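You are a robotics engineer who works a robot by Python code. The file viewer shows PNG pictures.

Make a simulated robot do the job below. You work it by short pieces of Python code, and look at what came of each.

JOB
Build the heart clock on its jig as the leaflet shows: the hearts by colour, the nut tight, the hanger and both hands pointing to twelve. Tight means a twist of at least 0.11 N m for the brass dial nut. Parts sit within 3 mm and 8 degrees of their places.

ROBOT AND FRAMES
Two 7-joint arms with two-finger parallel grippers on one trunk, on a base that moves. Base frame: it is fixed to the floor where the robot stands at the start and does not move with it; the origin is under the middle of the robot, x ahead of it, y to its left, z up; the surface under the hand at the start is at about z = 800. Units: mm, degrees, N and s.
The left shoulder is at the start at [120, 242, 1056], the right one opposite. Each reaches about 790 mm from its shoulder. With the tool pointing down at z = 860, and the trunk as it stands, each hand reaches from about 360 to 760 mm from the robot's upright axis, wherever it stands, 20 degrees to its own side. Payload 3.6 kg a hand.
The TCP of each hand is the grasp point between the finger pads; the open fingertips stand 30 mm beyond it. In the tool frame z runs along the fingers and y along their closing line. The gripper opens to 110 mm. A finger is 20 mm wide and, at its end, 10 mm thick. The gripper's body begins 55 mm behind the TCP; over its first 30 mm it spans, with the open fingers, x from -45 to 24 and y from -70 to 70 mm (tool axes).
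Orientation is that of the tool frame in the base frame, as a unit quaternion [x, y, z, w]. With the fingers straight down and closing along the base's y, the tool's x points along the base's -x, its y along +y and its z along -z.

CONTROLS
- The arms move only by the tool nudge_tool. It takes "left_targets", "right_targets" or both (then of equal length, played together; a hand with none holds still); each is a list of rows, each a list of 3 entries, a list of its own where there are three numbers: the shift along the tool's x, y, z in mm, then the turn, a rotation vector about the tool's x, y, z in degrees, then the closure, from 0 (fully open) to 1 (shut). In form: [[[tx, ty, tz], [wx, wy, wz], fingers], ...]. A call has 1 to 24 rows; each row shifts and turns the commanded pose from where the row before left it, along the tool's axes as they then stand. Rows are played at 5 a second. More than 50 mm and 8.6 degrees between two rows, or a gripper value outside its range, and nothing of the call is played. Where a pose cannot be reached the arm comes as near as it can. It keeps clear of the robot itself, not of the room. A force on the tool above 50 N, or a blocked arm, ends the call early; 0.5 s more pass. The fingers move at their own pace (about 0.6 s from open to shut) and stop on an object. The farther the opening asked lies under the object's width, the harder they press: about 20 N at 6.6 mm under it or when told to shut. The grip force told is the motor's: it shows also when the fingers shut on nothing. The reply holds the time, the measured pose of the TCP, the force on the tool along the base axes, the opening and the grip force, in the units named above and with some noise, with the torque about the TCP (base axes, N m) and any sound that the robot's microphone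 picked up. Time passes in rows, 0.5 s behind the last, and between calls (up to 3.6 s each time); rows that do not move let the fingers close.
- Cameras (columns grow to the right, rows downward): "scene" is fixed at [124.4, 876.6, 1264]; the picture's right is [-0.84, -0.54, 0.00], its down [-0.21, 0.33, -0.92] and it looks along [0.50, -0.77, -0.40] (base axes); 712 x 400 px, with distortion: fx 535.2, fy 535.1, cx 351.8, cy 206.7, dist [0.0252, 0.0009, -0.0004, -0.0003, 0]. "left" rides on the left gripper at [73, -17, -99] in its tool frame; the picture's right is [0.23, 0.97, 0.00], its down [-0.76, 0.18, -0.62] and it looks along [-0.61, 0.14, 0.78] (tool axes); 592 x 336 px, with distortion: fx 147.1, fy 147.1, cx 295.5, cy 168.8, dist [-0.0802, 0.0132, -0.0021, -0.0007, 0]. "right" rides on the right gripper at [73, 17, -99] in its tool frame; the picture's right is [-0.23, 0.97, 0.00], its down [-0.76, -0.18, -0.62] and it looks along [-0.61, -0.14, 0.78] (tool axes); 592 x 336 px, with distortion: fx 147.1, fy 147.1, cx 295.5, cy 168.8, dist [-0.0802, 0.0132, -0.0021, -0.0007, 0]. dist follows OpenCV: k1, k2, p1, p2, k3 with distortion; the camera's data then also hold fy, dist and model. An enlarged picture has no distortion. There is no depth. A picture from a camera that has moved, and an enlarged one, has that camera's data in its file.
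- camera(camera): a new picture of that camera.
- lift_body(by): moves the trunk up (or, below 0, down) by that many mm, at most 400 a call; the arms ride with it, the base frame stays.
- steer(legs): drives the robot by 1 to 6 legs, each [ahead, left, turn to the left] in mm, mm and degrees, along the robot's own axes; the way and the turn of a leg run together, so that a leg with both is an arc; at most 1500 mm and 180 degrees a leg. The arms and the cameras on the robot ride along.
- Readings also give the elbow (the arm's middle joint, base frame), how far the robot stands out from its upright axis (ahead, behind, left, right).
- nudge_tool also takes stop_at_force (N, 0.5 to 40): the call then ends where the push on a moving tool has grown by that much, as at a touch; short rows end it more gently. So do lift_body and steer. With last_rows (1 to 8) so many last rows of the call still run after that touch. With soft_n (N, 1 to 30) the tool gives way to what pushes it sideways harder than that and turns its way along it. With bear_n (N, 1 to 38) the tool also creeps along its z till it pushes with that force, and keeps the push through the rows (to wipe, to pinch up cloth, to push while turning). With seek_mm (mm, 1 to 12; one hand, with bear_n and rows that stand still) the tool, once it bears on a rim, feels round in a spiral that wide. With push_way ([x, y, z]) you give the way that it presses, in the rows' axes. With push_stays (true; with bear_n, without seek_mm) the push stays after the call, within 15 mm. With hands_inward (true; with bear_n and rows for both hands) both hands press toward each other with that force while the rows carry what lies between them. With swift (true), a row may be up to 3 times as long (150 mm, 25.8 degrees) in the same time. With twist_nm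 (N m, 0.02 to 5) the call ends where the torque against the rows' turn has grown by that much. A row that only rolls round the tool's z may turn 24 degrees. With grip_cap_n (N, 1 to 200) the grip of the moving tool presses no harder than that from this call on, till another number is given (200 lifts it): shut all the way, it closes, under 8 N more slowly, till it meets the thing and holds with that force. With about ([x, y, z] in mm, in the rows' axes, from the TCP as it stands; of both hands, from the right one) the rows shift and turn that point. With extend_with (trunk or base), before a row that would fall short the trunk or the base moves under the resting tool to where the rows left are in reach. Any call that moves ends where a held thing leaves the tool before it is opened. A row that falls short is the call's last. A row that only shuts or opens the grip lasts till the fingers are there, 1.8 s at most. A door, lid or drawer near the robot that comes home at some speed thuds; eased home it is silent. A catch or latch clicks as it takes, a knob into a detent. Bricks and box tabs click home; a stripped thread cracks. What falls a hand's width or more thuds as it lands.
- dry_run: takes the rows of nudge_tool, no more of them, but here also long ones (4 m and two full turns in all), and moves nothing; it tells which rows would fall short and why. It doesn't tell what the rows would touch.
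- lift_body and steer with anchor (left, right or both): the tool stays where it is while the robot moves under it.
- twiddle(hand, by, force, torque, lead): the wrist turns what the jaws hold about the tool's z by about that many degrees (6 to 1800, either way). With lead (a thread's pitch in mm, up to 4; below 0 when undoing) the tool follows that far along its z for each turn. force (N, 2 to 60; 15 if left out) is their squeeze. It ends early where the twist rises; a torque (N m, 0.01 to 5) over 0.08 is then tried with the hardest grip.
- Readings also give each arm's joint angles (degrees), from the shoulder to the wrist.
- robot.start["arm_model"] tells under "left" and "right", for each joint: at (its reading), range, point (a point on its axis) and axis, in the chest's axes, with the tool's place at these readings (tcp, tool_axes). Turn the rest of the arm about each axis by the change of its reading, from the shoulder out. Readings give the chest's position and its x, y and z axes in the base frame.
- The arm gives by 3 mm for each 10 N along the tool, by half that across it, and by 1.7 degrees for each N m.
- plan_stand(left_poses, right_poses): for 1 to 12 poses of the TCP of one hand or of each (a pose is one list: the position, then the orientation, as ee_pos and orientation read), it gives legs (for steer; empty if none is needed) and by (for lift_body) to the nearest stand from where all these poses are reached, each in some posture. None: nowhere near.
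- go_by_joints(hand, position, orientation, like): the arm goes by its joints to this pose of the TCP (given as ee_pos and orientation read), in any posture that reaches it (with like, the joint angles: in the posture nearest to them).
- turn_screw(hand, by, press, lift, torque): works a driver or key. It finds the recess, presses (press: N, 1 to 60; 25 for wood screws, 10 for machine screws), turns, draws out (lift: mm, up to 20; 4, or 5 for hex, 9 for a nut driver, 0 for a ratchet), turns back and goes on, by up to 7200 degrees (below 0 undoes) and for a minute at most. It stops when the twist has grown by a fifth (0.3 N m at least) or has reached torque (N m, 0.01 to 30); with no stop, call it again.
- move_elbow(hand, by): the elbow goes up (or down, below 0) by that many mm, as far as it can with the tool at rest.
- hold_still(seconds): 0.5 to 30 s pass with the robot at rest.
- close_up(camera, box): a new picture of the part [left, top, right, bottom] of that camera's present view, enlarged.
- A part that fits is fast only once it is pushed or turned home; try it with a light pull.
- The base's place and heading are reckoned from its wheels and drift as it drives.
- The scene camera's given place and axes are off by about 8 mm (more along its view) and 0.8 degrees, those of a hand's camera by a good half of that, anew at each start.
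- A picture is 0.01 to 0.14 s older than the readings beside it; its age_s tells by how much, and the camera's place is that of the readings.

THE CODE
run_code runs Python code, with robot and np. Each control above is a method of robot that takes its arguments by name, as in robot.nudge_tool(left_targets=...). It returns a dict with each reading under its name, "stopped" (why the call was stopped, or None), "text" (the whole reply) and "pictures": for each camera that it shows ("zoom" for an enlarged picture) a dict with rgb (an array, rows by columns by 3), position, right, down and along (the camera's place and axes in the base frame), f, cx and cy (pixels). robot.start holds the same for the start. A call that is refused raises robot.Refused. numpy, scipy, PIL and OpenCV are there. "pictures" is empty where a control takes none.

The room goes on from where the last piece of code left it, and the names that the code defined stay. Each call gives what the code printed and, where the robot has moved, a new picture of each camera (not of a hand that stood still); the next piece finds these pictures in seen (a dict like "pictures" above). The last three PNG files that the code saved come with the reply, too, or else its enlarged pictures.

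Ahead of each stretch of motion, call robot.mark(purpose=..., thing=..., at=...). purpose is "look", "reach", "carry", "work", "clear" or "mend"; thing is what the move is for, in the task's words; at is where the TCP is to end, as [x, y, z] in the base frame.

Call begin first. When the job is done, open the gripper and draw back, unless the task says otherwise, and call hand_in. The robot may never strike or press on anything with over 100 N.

Request:
begin()

```text
The code runs in /workdir/runs/start0.
time_s: 0.0
left_ee_pos: [508.1, 165.0, 1078.9]
left_orientation: [0.001, 1.0, 0.0, 0.0]
left_force: [0.2, 0.3, -0.5]
left_ft_torque: [0.01, 0.0, -0.02]
left_grip_width: 110.1
left_grip_force: 0.1
left_joint angles: [140.3, 34.9, -97.2, 94.8, 162.3, -124.5, 104.2]
left_elbow: [346.9, 397.5, 1205.0]
right_ee_pos: [413.5, -203.4, 1107.6]
right_orientation: [0.0, 1.0, 0.0, 0.0]
right_force: [0.0, 0.4, 0.4]
right_ft_torque: [0.02, 0.01, -0.03]
right_grip_width: 109.7
right_grip_force: 0.0
right_joint angles: [142.9, 47.6, -86.5, 112.7, -105.7, 136.7, -160.0]
right_elbow: [304.8, -450.5, 1196.2]
trunk travel left (down, up): [-175.0, 588.0]
robot x, y, heading: [-0.5, 1.4, -0.1]
stands out: [565.0, 270.0, 465.0, 516.0]
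chest position: [103.1, 0.0, 1061.5]
chest axes: [[0.9594, 0.0, -0.2819], [0.0, 1.0, 0.0], [0.2819, 0.0, 0.9594]]
at 0 s; pictures: scene, right, left
```

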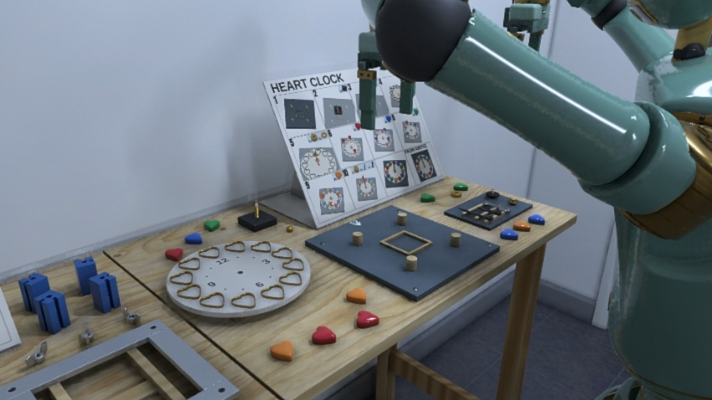

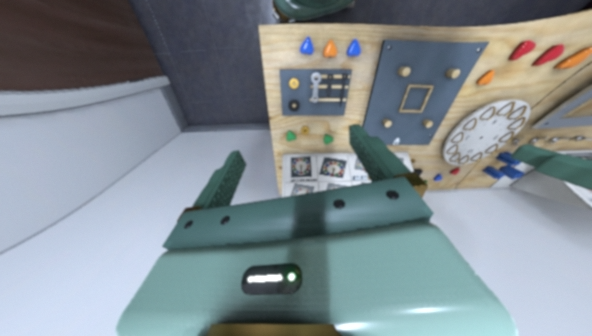

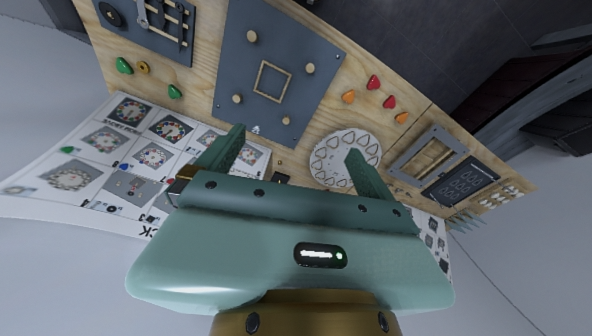

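```python
from PIL import Image
import os, json
print(robot.start.keys())
print(robot.start['arm_model'])
def save(p,name):
    Image.fromarray(p['rgb']).save(name)
def cu(cam,box,name):
    r=robot.close_up(camera=cam,box=box)
    p=r['pictures']['zoom']
    save(p,name); 
    print(name,p['rgb'].shape,{k:v for k,v in p.items() if k!='rgb'})
    return p
z1=cu('scene',[255,60,455,230],'a1.png')
z2=cu('scene',[265,70,375,160],'a2.png')
z3=cu('scene',[290,135,400,225],'a3.png')
```

```text
dict_keys(['stopped', 'text', 'time_s', 'left_ee_pos', 'left_orientation', 'left_force', 'left_ft_torque', 'left_grip_width', 'left_grip_force', 'left_joint angles', 'left_elbow', 'right_ee_pos', 'right_orientation', 'right_force', 'right_ft_torque', 'right_grip_width', 'right_grip_force', 'right_joint angles', 'right_elbow', 'trunk travel left (down, up)', 'robot x, y, heading', 'stands out', 'chest position', 'chest axes', 'pictures', 'arm_model'])
{'left': {'at': [140.3, 34.94, -97.25, 94.77, 162.33, -124.48, 104.19], 'range': [[-66.0, 170.0], [-23.0, 147.0], [-147.0, 147.0], [2.0, 144.0], [-164.0, 164.0], [-164.0, 164.0], [-172.0, 172.0]], 'point': [[19.2, 173.7, 0.1], [19.2, 241.7, 0.1], [68.2, 295.3, 59.2], [195.9, 396.7, 207.4], [250.4, 332.3, 254.5], [331.6, 164.3, 313.9], [347.1, 164.3, 261.1]], 'axis': [[0.0, -1.0, 0.0], [-0.7698, 0.0, 0.6383], [-0.5233, -0.5728, -0.631], [0.7175, 0.1034, -0.6888], [-0.4146, 0.858, -0.3031], [-0.9465, 0.2117, 0.2437], [-0.2814, -0.0002, 0.9596]], 'slides': [False, False, False, False, False, False, False], 'tcp': [385.1, 164.3, 131.6], 'tool_axes': [[-0.9596, -0.0007, -0.2814], [-0.0007, 1.0, 0.0], [0.2814, 0.0002, -0.9596]]}, 'right': {'at': [142.95, 47.59, -86.51, 112.74, -105.68, 136.68, -160.04], 'range': [[-66.0, 170.0], [-23.0, 147.0],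 [-147.0, 147.0], [2.0, 144.0], [-164.0, 164.0], [-164.0, 164.0], [-172.0, 172.0]], 'point': [[19.2, -173.7, 0.1], [19.2, -241.7, 0.1], [57.2, -310.8, 50.5], [157.4, -452.4, 186.4], [191.9, -381.2, 241.8], [232.5, -203.7, 314.0], [248.0, -203.7, 261.2]], 'axis': [[0.0, -1.0, 0.0], [0.7985, 0.0, -0.602], [0.406, -0.7384, 0.5385], [-0.8241, -0.041, 0.565], [0.2074, 0.9063, 0.3683], [-0.1429, 0.8136, -0.5636], [0.2817, -0.0004, -0.9595]], 'slides': [False, False, False, False, False, False, False], 'tcp': [286.1, -203.8, 131.7], 'tool_axes': [[-0.9595, -0.0004, -0.2817], [-0.0002, 1.0, -0.0005], [0.2817, -0.0004, -0.9595]]}}
a1.png (398, 712, 3) {'position': array([ 124.4,  876.6, 1264. ]), 'right': array([-0.8409, -0.5411,  0.    ]), 'down': array([-0.2146,  0.3334, -0.918 ]), 'along': array([ 0.4968, -0.772 , -0.3965]), 'f': 1254.2, 'cx': 348.4, 'cy': 343.0, 'age_s': 0.125}
a2.png (398, 712, 3) {'position': array([ 124.4,  876.6, 1264. ]), 'right': array([-0.8409, -0.5411,  0.    ]), 'down': array([-0.2146,  0.3334, -0.918 ]), 'along': array([ 0.4968, -0.772 , -0.3965]), 'f': 2369.5, 'cx': 496.5, 'cy': 604.1, 'age_s': 0.125}
a3.png (398, 712, 3) {'position': array([ 124.4,  876.6, 1264. ]), 'right': array([-0.8409, -0.5411,  0.    ]), 'down': array([-0.2146,  0.3334, -0.918 ]), 'along': array([ 0.4968, -0.772 , -0.3965]), 'f': 2365.2, 'cx': 385.8, 'cy': 316.7, 'age_s': 0.125}
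at 0 s; pictures: a1.png, a2.png, a3.png
```

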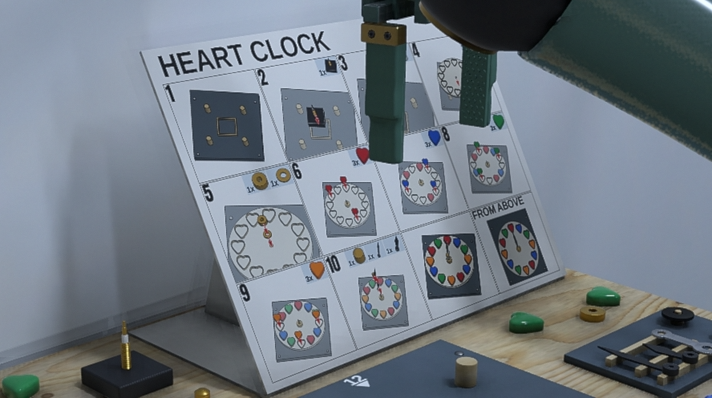

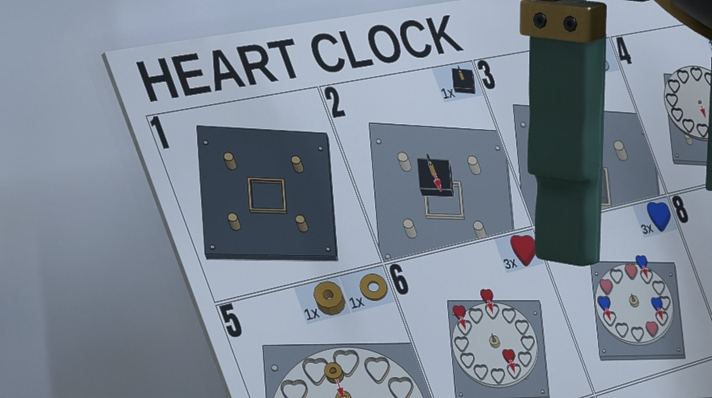

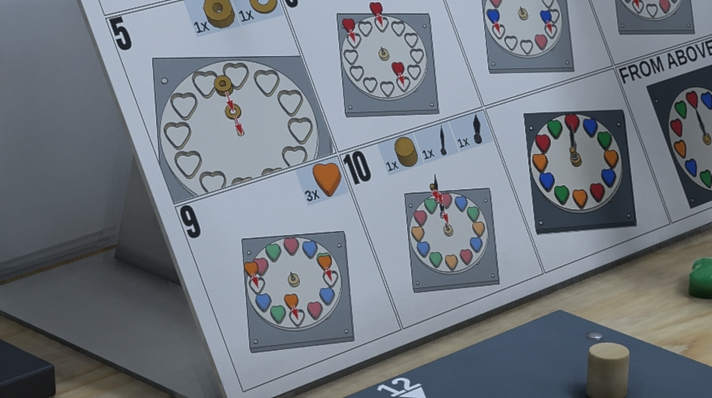

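```python
z1=cu('scene',[365,125,455,195],'a1.png')
z2=cu('left',[0,85,190,245],'a2.png')
z3=cu('left',[75,0,235,110],'a3.png')
```

```text
a1.png (398, 712, 3) {'position': array([ 124.4,  876.6, 1264. ]), 'right': array([-0.8409, -0.5411,  0.    ]), 'down': array([-0.2146,  0.3334, -0.918 ]), 'along': array([ 0.4968, -0.772 , -0.3965]), 'f': 3043.3, 'cx': 25.2, 'cy': 464.1, 'age_s': 0.125}
a2.png (335, 592, 3) {'position': array([ 435.4,  147.8, 1177.2]), 'right': array([-2.282e-01,  9.736e-01,  4.000e-04]), 'down': array([0.7628, 0.1785, 0.6214]), 'along': array([ 0.605 ,  0.1421, -0.7834]), 'f': 271.1, 'cx': 692.7, 'cy': 172.8, 'age_s': 0.109}
a3.png (335, 592, 3) {'position': array([ 435.4,  147.8, 1177.2]), 'right': array([-2.282e-01,  9.736e-01,  4.000e-04]), 'down': array([0.7628, 0.1785, 0.6214]), 'along': array([ 0.605 ,  0.1421, -0.7834]), 'f': 380.2, 'cx': 698.5, 'cy': 489.9, 'age_s': 0.109}
at 0 s; pictures: a1.png, a2.png, a3.png
```

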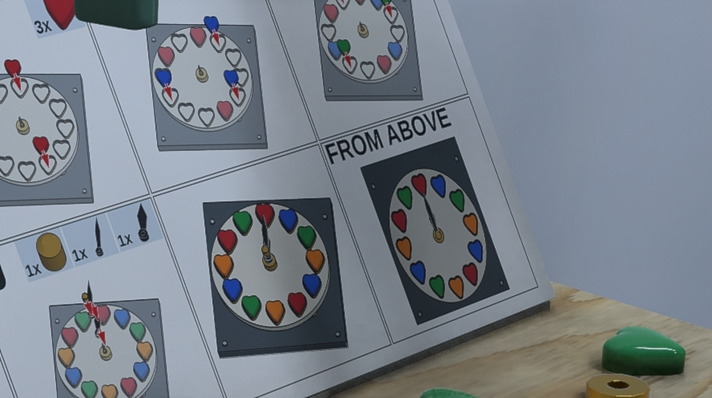

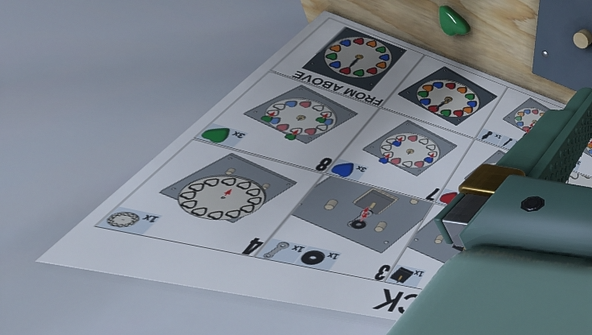

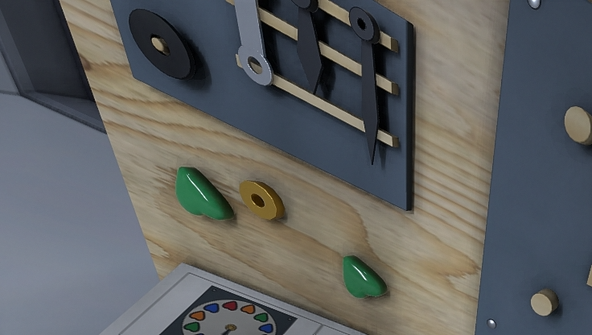

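```python
z1=cu('scene',[415,170,555,250],'a1.png')
z2=cu('scene',[160,190,330,325],'a2.png')
z3=cu('scene',[290,190,510,310],'a3.png')
```

```text
a1.png (398, 712, 3) {'position': array([ 124.4,  876.6, 1264. ]), 'right': array([-0.8409, -0.5411,  0.    ]), 'down': array([-0.2146,  0.3334, -0.918 ]), 'along': array([ 0.4968, -0.772 , -0.3965]), 'f': 2661.7, 'cx': -304.9, 'cy': 182.3, 'age_s': 0.125}
a2.png (398, 712, 3) {'position': array([ 124.4,  876.6, 1264. ]), 'right': array([-0.8409, -0.5411,  0.    ]), 'down': array([-0.2146,  0.3334, -0.918 ]), 'along': array([ 0.4968, -0.772 , -0.3965]), 'f': 1577.2, 'cx': 669.6, 'cy': 49.1, 'age_s': 0.125}
a3.png (398, 712, 3) {'position': array([ 124.4,  876.6, 1264. ]), 'right': array([-0.8409, -0.5411,  0.    ]), 'down': array([-0.2146,  0.3334, -0.918 ]), 'along': array([ 0.4968, -0.772 , -0.3965]), 'f': 1734.6, 'cx': 200.0, 'cy': 58.6, 'age_s': 0.125}
at 0 s; pictures: a1.png, a2.png, a3.png
```

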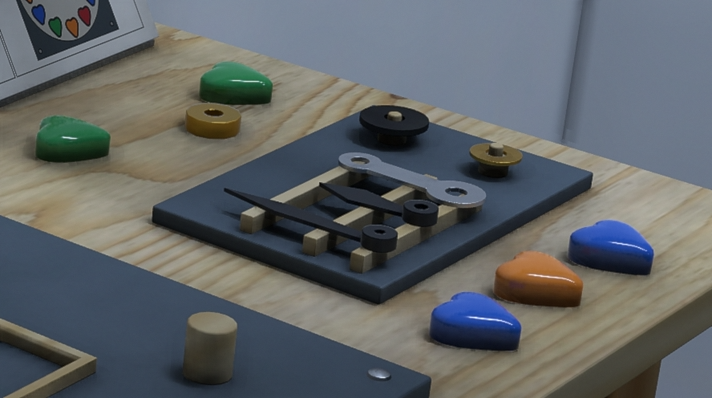

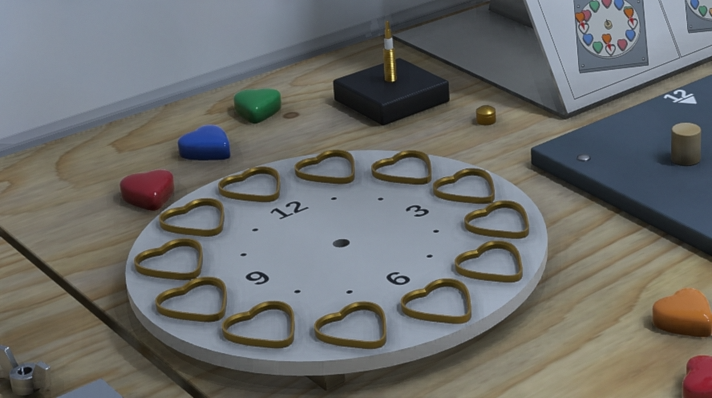

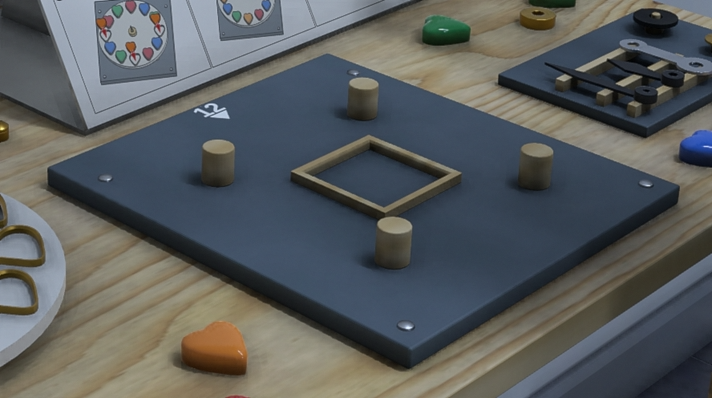

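```python
def cuq(cam,box,name,rot=0,scale=1):
    r=robot.close_up(camera=cam,box=box)
    p=r['pictures']['zoom']
    im=Image.fromarray(p['rgb'])
    if rot: im=im.rotate(rot,expand=True,resample=Image.BICUBIC)
    if scale!=1: im=im.resize((int(im.width*scale),int(im.height*scale)),Image.LANCZOS)
    im.save(name); print(name,p['f'],p['cx'],p['cy'])
    return p
z1=cuq('left',[75,165,165,225],'a1.png',180,2)
z2=cuq('left',[10,150,105,215],'a2.png',180,2)
z3=cuq('left',[90,90,200,160],'a3.png',180,2)
```

```text
a1.png 715.4 1242.5 18.0
a2.png 665.4 1486.4 92.0
a3.png 621.2 994.8 372.5
at 0 s; pictures: a1.png, a2.png, a3.png
```

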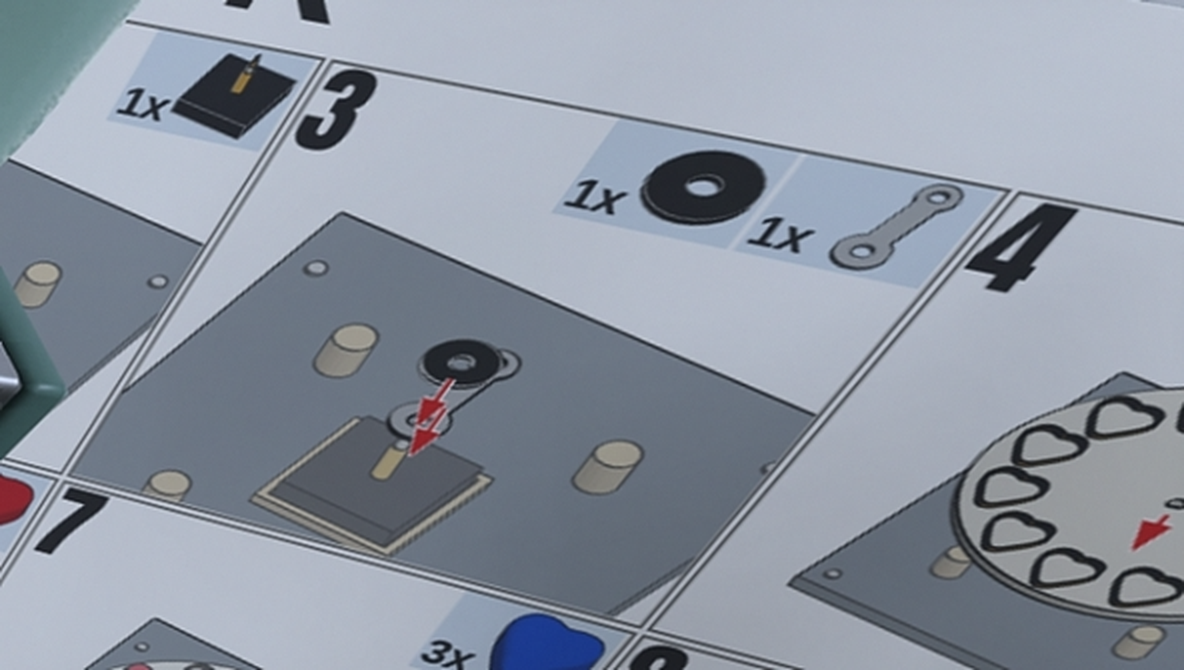

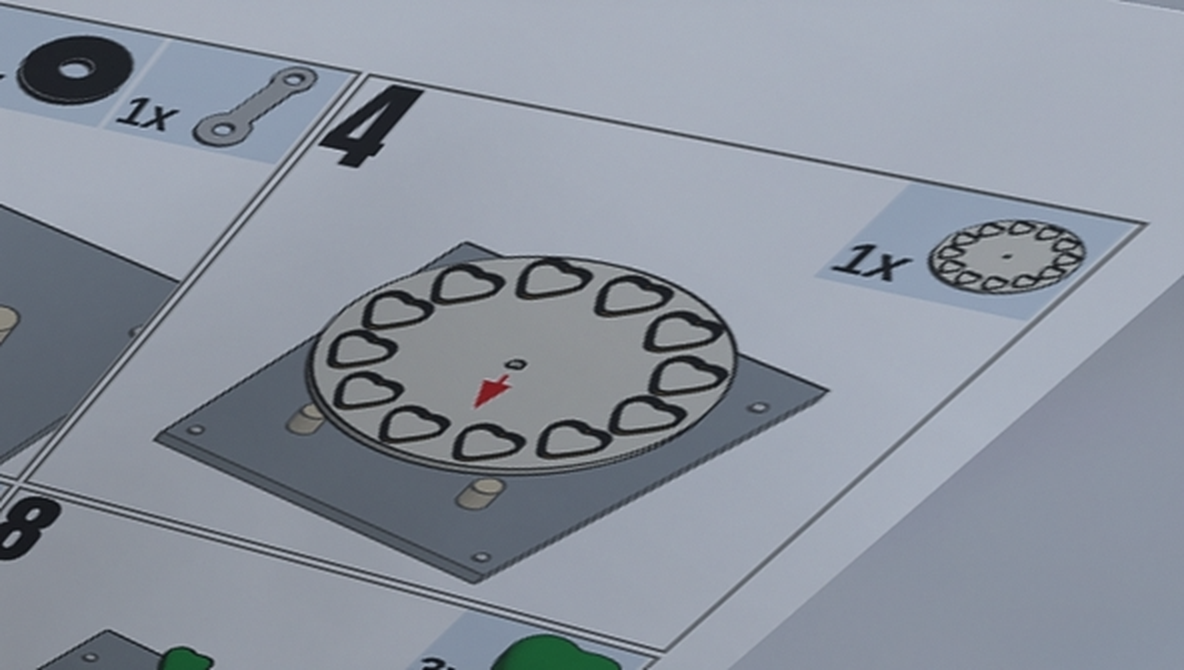

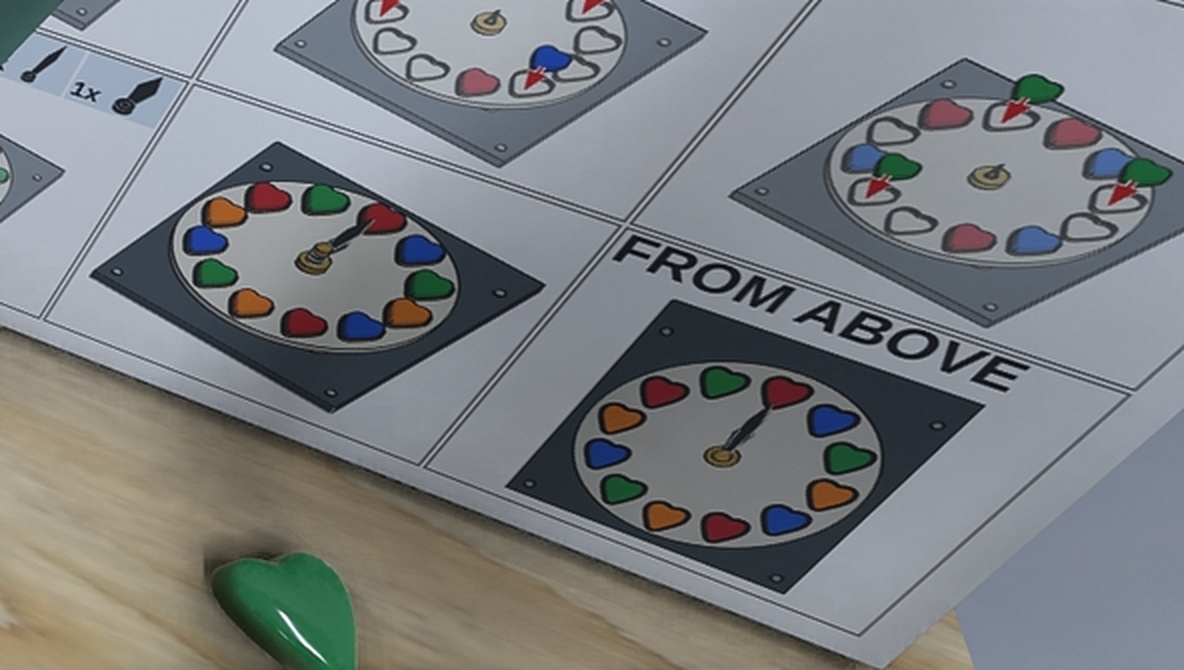

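```python
z1=cuq('scene',[312,80,372,130],'a1.png',0,2)
z2=cuq('scene',[290,125,345,185],'a2.png',0,2)
z3=cuq('scene',[340,155,400,205],'a3.png',0,2)
```

```text
a1.png 4266.7 433.8 1008.5
a2.png 3552.6 583.3 541.8
a3.png 4252.4 211.2 410.9
at 0 s; pictures: a1.png, a2.png, a3.png
```

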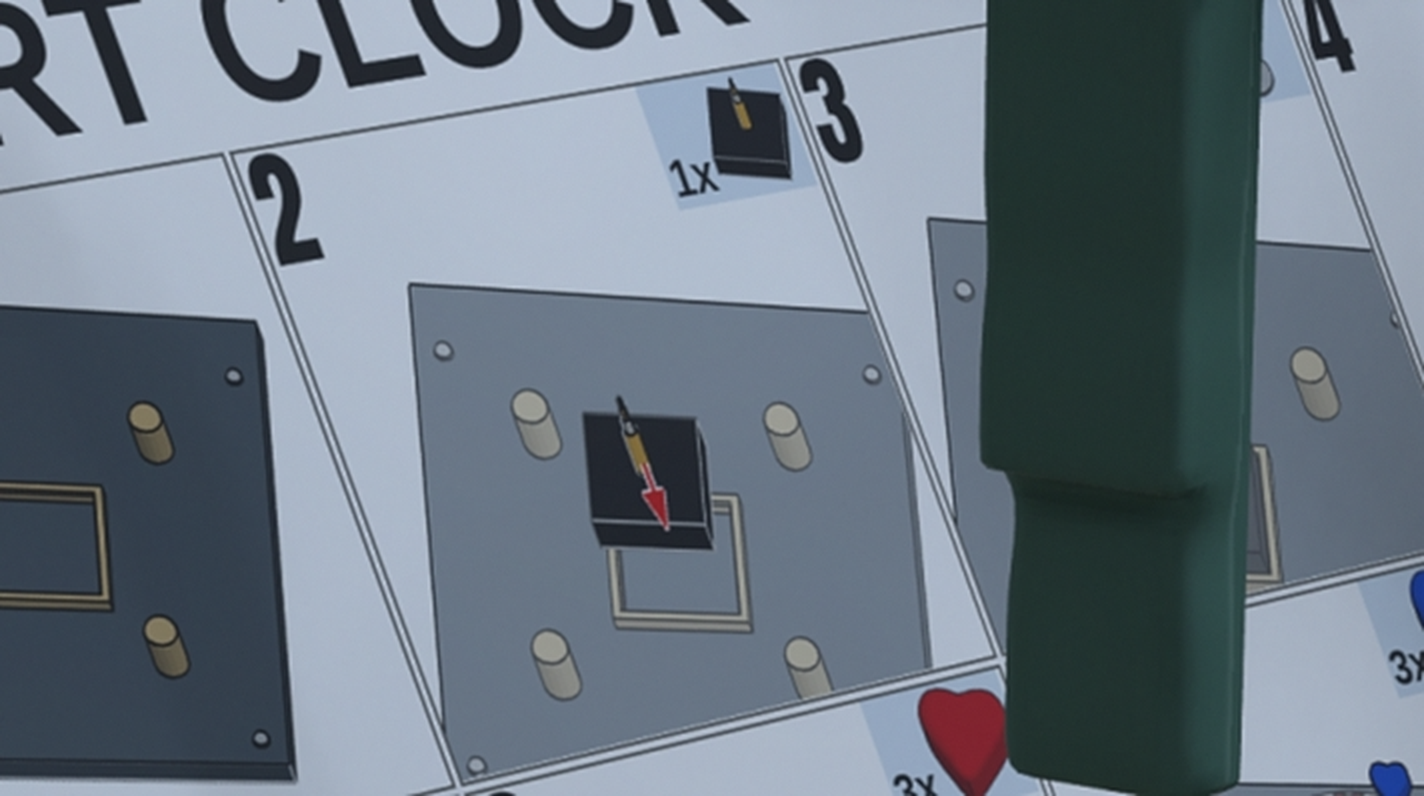

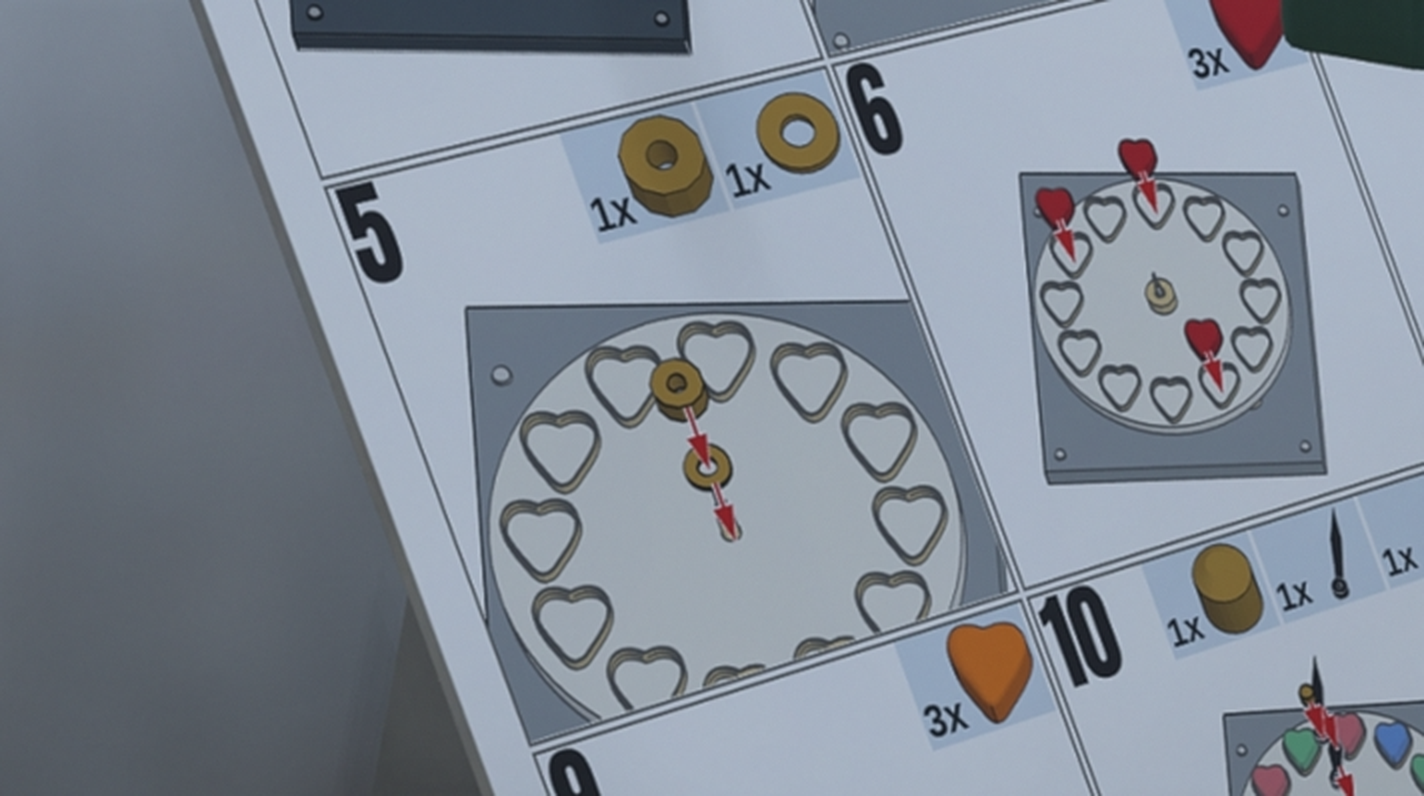

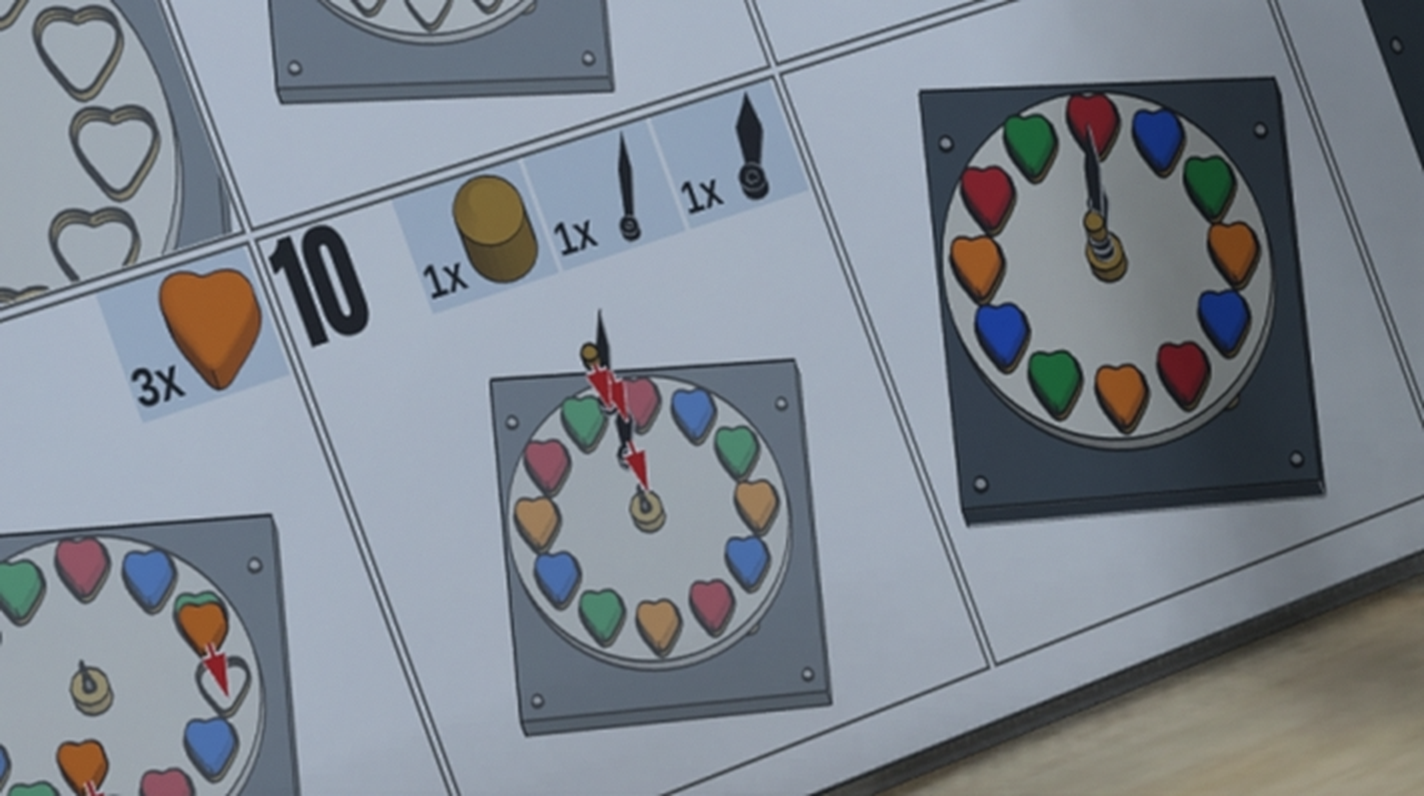

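```python
import cv2
from scipy.spatial.transform import Rotation as Rot
from scipy.optimize import least_squares
np.set_printoptions(precision=2,suppress=True,linewidth=160)
for c in ['scene','left','right']:
    print(c,{k:v for k,v in robot.start['pictures'][c].items() if k!='rgb'})
def zoom(cam,box):
    r=robot.close_up(camera=cam,box=[float(b) for b in box])
    p=dict(r['pictures']['zoom']); p['cam']=cam
    return p
r=robot.close_up(camera='scene',box=[200,200,318,266]); print(r.keys()); print(r['text'])
def Rcam(p): 
    M=np.array([p['right'],p['down'],p['along']],float)
    u,s,vt=np.linalg.svd(M); return u@vt
def proj(p,X):
    X=np.asarray(X,float); q=(X-np.array(p['position']))@Rcam(p).T
    x=q[...,0]/q[...,2]; y=q[...,1]/q[...,2]
    if 'dist' in p and p['dist'] is not None:
        k1,k2,p1,p2,k3=p['dist']; r2=x*x+y*y; k=1+k1*r2+k2*r2*r2+k3*r2**3
        x,y=x*k+2*p1*x*y+p2*(r2+2*x*x), y*k+p1*(r2+2*y*y)+2*p2*x*y
    return np.stack([p['f']*x+p['cx'],p.get('fy',p['f'])*y+p['cy']],-1)
def ortho(p,z,xr,yr,s):
    # image: up = +x, right = -y
    xs=np.arange(xr[1],xr[0],-1/s); ys=np.arange(yr[1],yr[0],-1/s)
    Y,X=np.meshgrid(ys,xs); P=np.stack([X,Y,np.full_like(X,z)],-1)
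    uv=proj(p,P).astype(np.float32)
    return cv2.remap(p['rgb'],uv[...,0],uv[...,1],cv2.INTER_CUBIC)
for c in ['scene','left','right']:
    Image.fromarray(ortho(robot.start['pictures'][c],800,(250,800),(-450,650),1.2)).save(f'o_{c}.png')
```

```text
scene {'position': array([ 124.4,  876.6, 1264. ]), 'right': array([-0.84, -0.54,  0.  ]), 'down': array([-0.21,  0.33, -0.92]), 'along': array([ 0.5 , -0.77, -0.4 ]), 'f': 535.2, 'cx': 351.8, 'cy': 206.7, 'fy': 535.1, 'dist': array([ 0.03,  0.  , -0.  , -0.  ,  0.  ]), 'model': 'radial', 'age_s': 0.125}
left {'position': array([ 435.4,  147.8, 1177.2]), 'right': array([-0.23,  0.97,  0.  ]), 'down': array([0.76, 0.18, 0.62]), 'along': array([ 0.6 ,  0.14, -0.78]), 'f': 147.1, 'cx': 295.5, 'cy': 168.8, 'fy': 147.1, 'dist': array([-0.08,  0.01, -0.  , -0.  ,  0.  ]), 'model': 'radial', 'age_s': 0.109}
right {'position': array([ 341.7, -187.3, 1205.9]), 'right': array([0.23, 0.97, 0.  ]), 'down': array([ 0.76, -0.18,  0.62]), 'along': array([ 0.61, -0.14, -0.78]), 'f': 147.1, 'cx': 295.5, 'cy': 168.8, 'fy': 147.1, 'dist': array([-0.08,  0.01, -0.  , -0.  ,  0.  ]), 'model': 'radial', 'age_s': 0.108}
dict_keys(['stopped', 'text', '6.02 times; it has an f, cx and cy of its own', 'pictures'])
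6.02 times; it has an f, cx and cy of its own
at 0 s; pictures: o_scene.png, o_left.png, o_right.png
```

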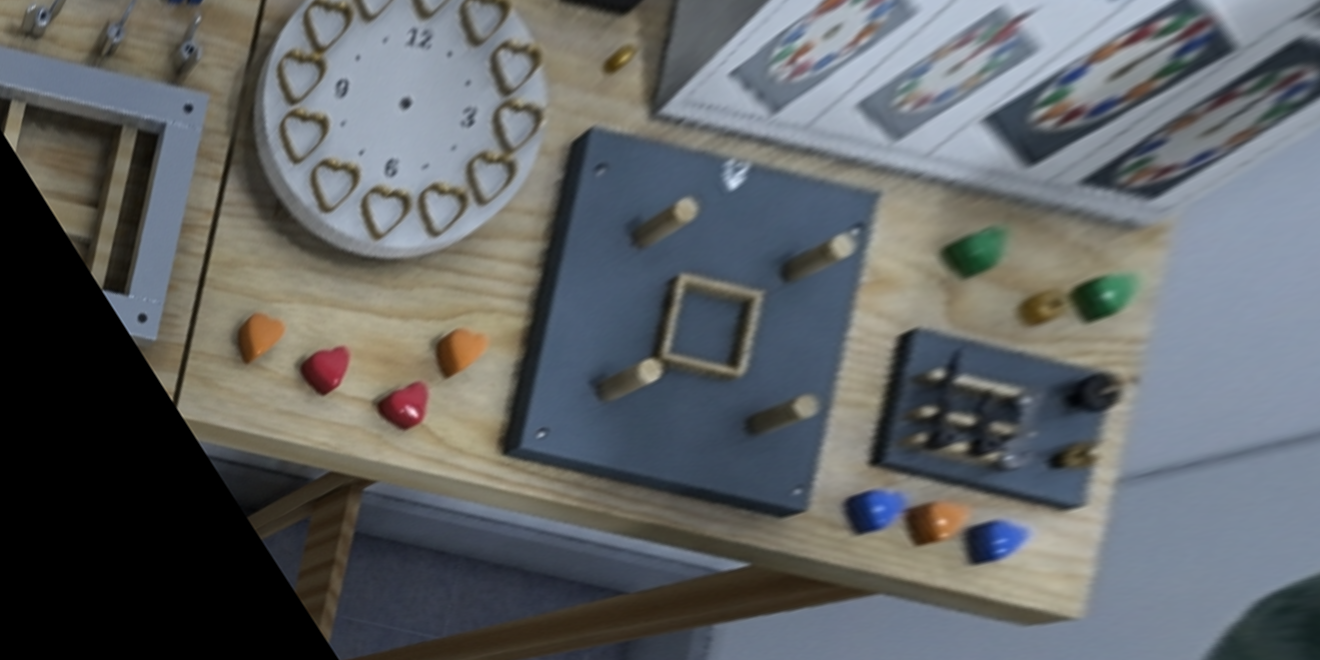

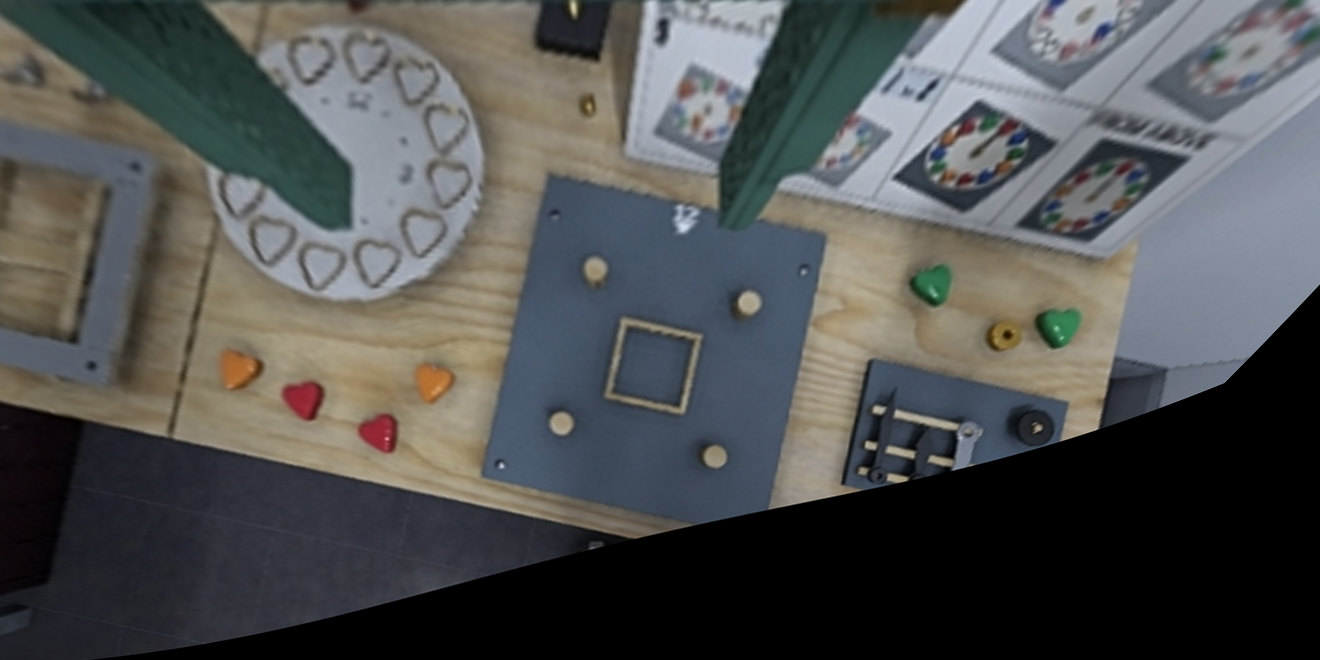

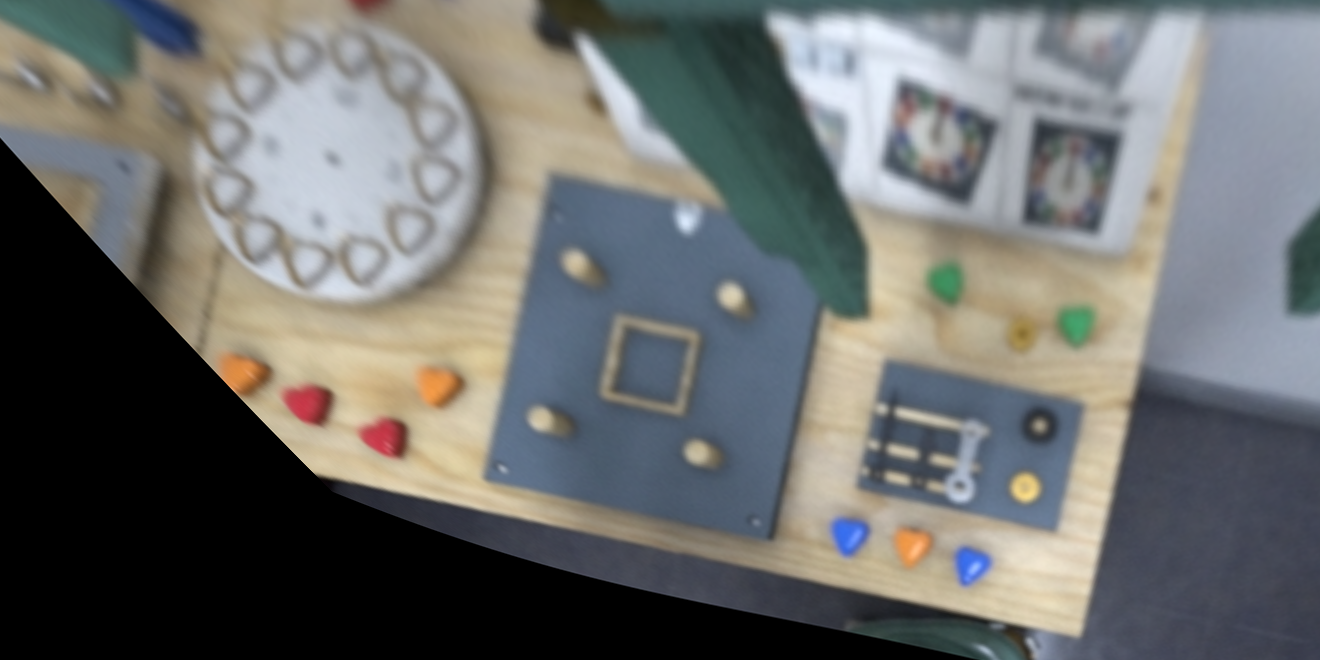

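```python
import time, pickle
SZ={'scene':(712,400),'left':(592,336),'right':(592,336)}
class Shot:
    """lazy 6x mosaic of one camera in its present pose"""
    def __init__(s,cam,zf=5.5):
        r=robot.camera(camera=cam); s.r=r
        s.cam=cam; s.p=dict(r['pictures'][cam]); s.tiles={}
        W,H=SZ[cam]; s.tw=W/6.; s.th=H/6.
        s.pos=np.array(s.p['position'],float); s.R=Rcam(s.p)
    def tile(s,i,j):
        if (i,j) not in s.tiles:
            W,H=SZ[s.cam]; m=2.0 if s.cam=='scene' else 1.5
            box=[max(0,i*s.tw-m),max(0,j*s.th-m),min(W,(i+1)*s.tw+m),min(H,(j+1)*s.th+m)]
            s.tiles[(i,j)]=zoom(s.cam,box)
        return s.tiles[(i,j)]
    def sample(s,D,fetch=True):
        # D: directions in the camera frame (...,3)
        z=np.where(D[...,2]>1e-6,D[...,2],1e-6)
        x=D[...,0]/z; y=D[...,1]/z
        k1,k2,p1,p2,k3=s.p['dist']; r2=x*x+y*y; k=1+k1*r2+k2*r2*r2+k3*r2**3
        u=s.p['f']*(x*k+2*p1*x*y+p2*(r2+2*x*x))+s.p['cx']; v=s.p['fy']*(y*k+p1*(r2+2*y*y)+2*p2*x*y)+s.p['cy']
        W,H=SZ[s.cam]
        ok=(u>=0)&(u<W)&(v>=0)&(v<H)&(r2<9)
        out=cv2.remap(s.p['rgb'],np.where(ok,u,-10).astype(np.float32),np.where(ok,v,-10).astype(np.float32),cv2.INTER_CUBIC)
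        I=np.floor(u/s.tw).clip(-1,7).astype(int); J=np.floor(v/s.th).clip(-1,7).astype(int)
        for i,j in set(zip(I[ok][::7].tolist(),J[ok][::7].tolist())):
            if (i,j) not in s.tiles and not fetch: continue
            t=s.tile(i,j); uu=t['f']*x+t['cx']; vv=t['f']*y+t['cy']
            h,w=t['rgb'].shape[:2]
            m=ok&(I==i)&(J==j)&(uu>=0)&(uu<=w-1)&(vv>=0)&(vv<=h-1)
            o=cv2.remap(t['rgb'],uu.clip(-5,w+5).astype(np.float32),vv.clip(-5,h+5).astype(np.float32),cv2.INTER_CUBIC,borderMode=cv2.BORDER_REPLICATE)
            out[m]=o[m]
        return out
    def grab_all(s):
        for i in range(6):
            for j in range(6): s.tile(i,j)
CORR={'scene':np.zeros(6),'left':np.zeros(6),'right':np.zeros(6)}   # [dpos in cam frame mm, rotvec deg in cam frame]
def campose(s,corr=None):
    c=CORR[s.cam] if corr is None else corr
    return s.pos+s.R.T@c[:3], Rot.from_rotvec(np.radians(c[3:])).as_matrix().T@s.R
def tocam(s,X,corr=None):
    C,R=campose(s,corr); return (np.asarray(X,float)-C)@R.T
t=time.time()
S0={c:Shot(c) for c in ['scene','left','right']}
print(S0['left'].r.keys())
for c in S0: 
    S0[c].grab_all(); print(c,time.time()-t)
print({k:(round(v['f']),v['rgb'].shape) for k,v in S0['left'].tiles.items()})
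```

```text
dict_keys(['stopped', 'text', 'taken', 'pictures'])
scene 31.063277006149292
left 53.11550331115723
right 75.26571202278137
{(0, 0): (690, (335, 592, 3)), (0, 1): (701, (335, 592, 3)), (0, 2): (732, (335, 592, 3)), (0, 3): (732, (335, 592, 3)), (0, 4): (704, (335, 592, 3)), (0, 5): (686, (335, 592, 3)), (1, 0): (701, (335, 592, 3)), (1, 1): (697, (335, 592, 3)), (1, 2): (705, (335, 592, 3)), (1, 3): (699, (335, 592, 3)), (1, 4): (672, (335, 592, 3)), (1, 5): (675, (335, 592, 3)), (2, 0): (682, (335, 592, 3)), (2, 1): (732, (335, 592, 3)), (2, 2): (797, (335, 592, 3)), (2, 3): (793, (335, 592, 3)), (2, 4): (716, (335, 592, 3)), (2, 5): (656, (335, 592, 3)), (3, 0): (676, (335, 592, 3)), (3, 1): (727, (335, 592, 3)), (3, 2): (794, (335, 592, 3)), (3, 3): (790, (335, 592, 3)), (3, 4): (712, (335, 592, 3)), (3, 5): (651, (335, 592, 3)), (4, 0): (698, (335, 592, 3)), (4, 1): (692, (335, 592, 3)), (4, 2): (696, (335, 592, 3)), (4, 3): (690, (335, 592, 3)), (4, 4): (668, (335, 592, 3)), (4, 5): (671, (335, 592, 3)), (5, 0): (688, (335, 592, 3)), (5, 1): (697, (335, 592, 3)), (5, 2): (727, (335, 592, 3)), (5, 3): (731, (335, 592, 3)), (5, 4): (700, (335, 592, 3)), (5, 5): (682, (335, 592, 3))}
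at 0 s; pictures: 126_zoom.png, 127_zoom.png, 128_zoom.png
```

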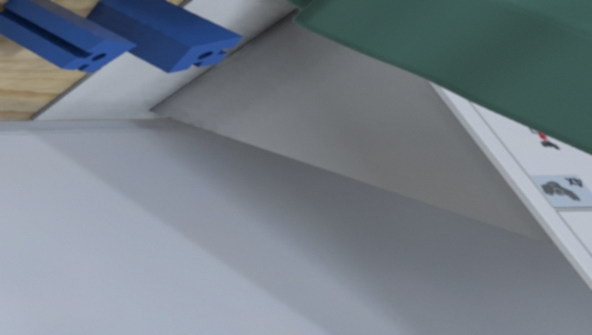

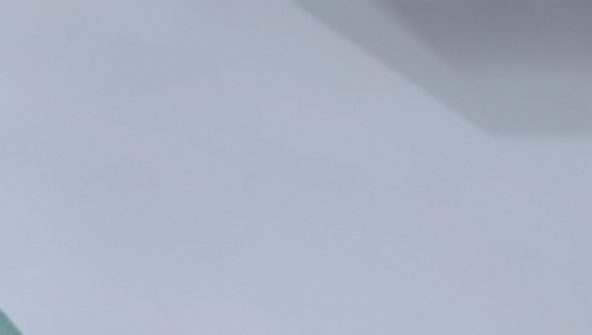

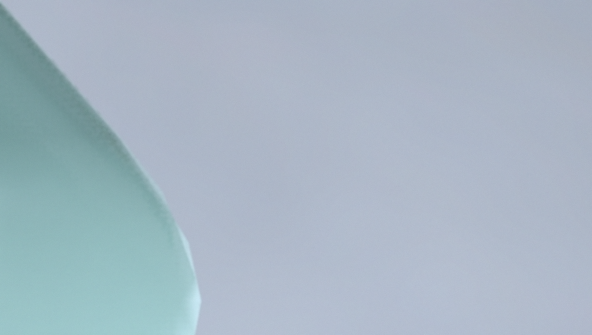

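```python
from PIL import ImageDraw
class Ortho:
    # top-down view on plane z; up=+x, right=-y ; centre (cx,cy), half sizes hx (x), hy (y); s px/mm
    def __init__(o,shot,z,c,h,s,grid=None,fetch=True):
        o.shot=shot;o.z=z;o.c=np.array(c,float);o.h=np.array(h if hasattr(h,'__len__') else [h,h],float);o.s=s
        o.corr=CORR[shot.cam].copy()
        H=int(2*o.h[0]*s);W=int(2*o.h[1]*s)
        U,V=np.meshgrid(np.arange(W),np.arange(H))
        o.img=shot.sample(tocam(shot,o.P(U,V),o.corr),fetch)
    def P(o,u,v):
        u=np.asarray(u,float);v=np.asarray(v,float)
        return np.stack([o.c[0]+o.h[0]-v/o.s,o.c[1]+o.h[1]-u/o.s,np.full(u.shape,float(o.z))],-1)
    def uv(o,X):
        X=np.asarray(X,float); C,R=campose(o.shot,o.corr)
        if X.shape[-1]==3:
            t=(o.z-C[2])/(X[...,2]-C[2]); X=C+(X-C)*t[...,None]
        return np.stack([(o.c[1]+o.h[1]-X[...,1])*o.s,(o.c[0]+o.h[0]-X[...,0])*o.s],-1)
    def n(o,u,v):
        d=tocam(o.shot,o.P(u,v),o.corr); return d/np.linalg.norm(d,axis=-1,keepdims=True)
    def pil(o,grid=None,gain=1.0,gamma=1.0):
        a=(255*np.clip(o.img/255.*gain,0,1)**gamma).astype(np.uint8)
        im=Image.fromarray(a); d=ImageDraw.Draw(im)
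        if grid:
            for x in np.arange(np.ceil((o.c[0]-o.h[0])/grid)*grid,o.c[0]+o.h[0],grid):
                v=(o.c[0]+o.h[0]-x)*o.s; d.line([(0,v),(8,v)],fill=(255,255,0)); d.text((10,v-5),f'{x:.0f}',fill=(255,255,0))
                for y in np.arange(np.ceil((o.c[1]-o.h[1])/grid)*grid,o.c[1]+o.h[1],grid):
                    u=(o.c[1]+o.h[1]-y)*o.s; d.line([(u-2,v),(u+2,v)],fill=(255,0,255)); d.line([(u,v-2),(u,v+2)],fill=(255,0,255))
            for y in np.arange(np.ceil((o.c[1]-o.h[1])/grid)*grid,o.c[1]+o.h[1],grid):
                u=(o.c[1]+o.h[1]-y)*o.s; d.line([(u,0),(u,8)],fill=(255,255,0)); d.text((u-8,10),f'{y:.0f}',fill=(255,255,0))
        return im
OS=Ortho(S0['scene'],800,(620,80),(300,480),1.6); OS.pil(50).save('o1.png')
OL=Ortho(S0['left'],800,(600,110),(300,480),1.6); OL.pil(50).save('o2.png')
OR=Ortho(S0['right'],800,(600,110),(300,480),1.6); OR.pil(50).save('o3.png')
```

```text
at 0 s; pictures: o1.png, o2.png, o3.png
```

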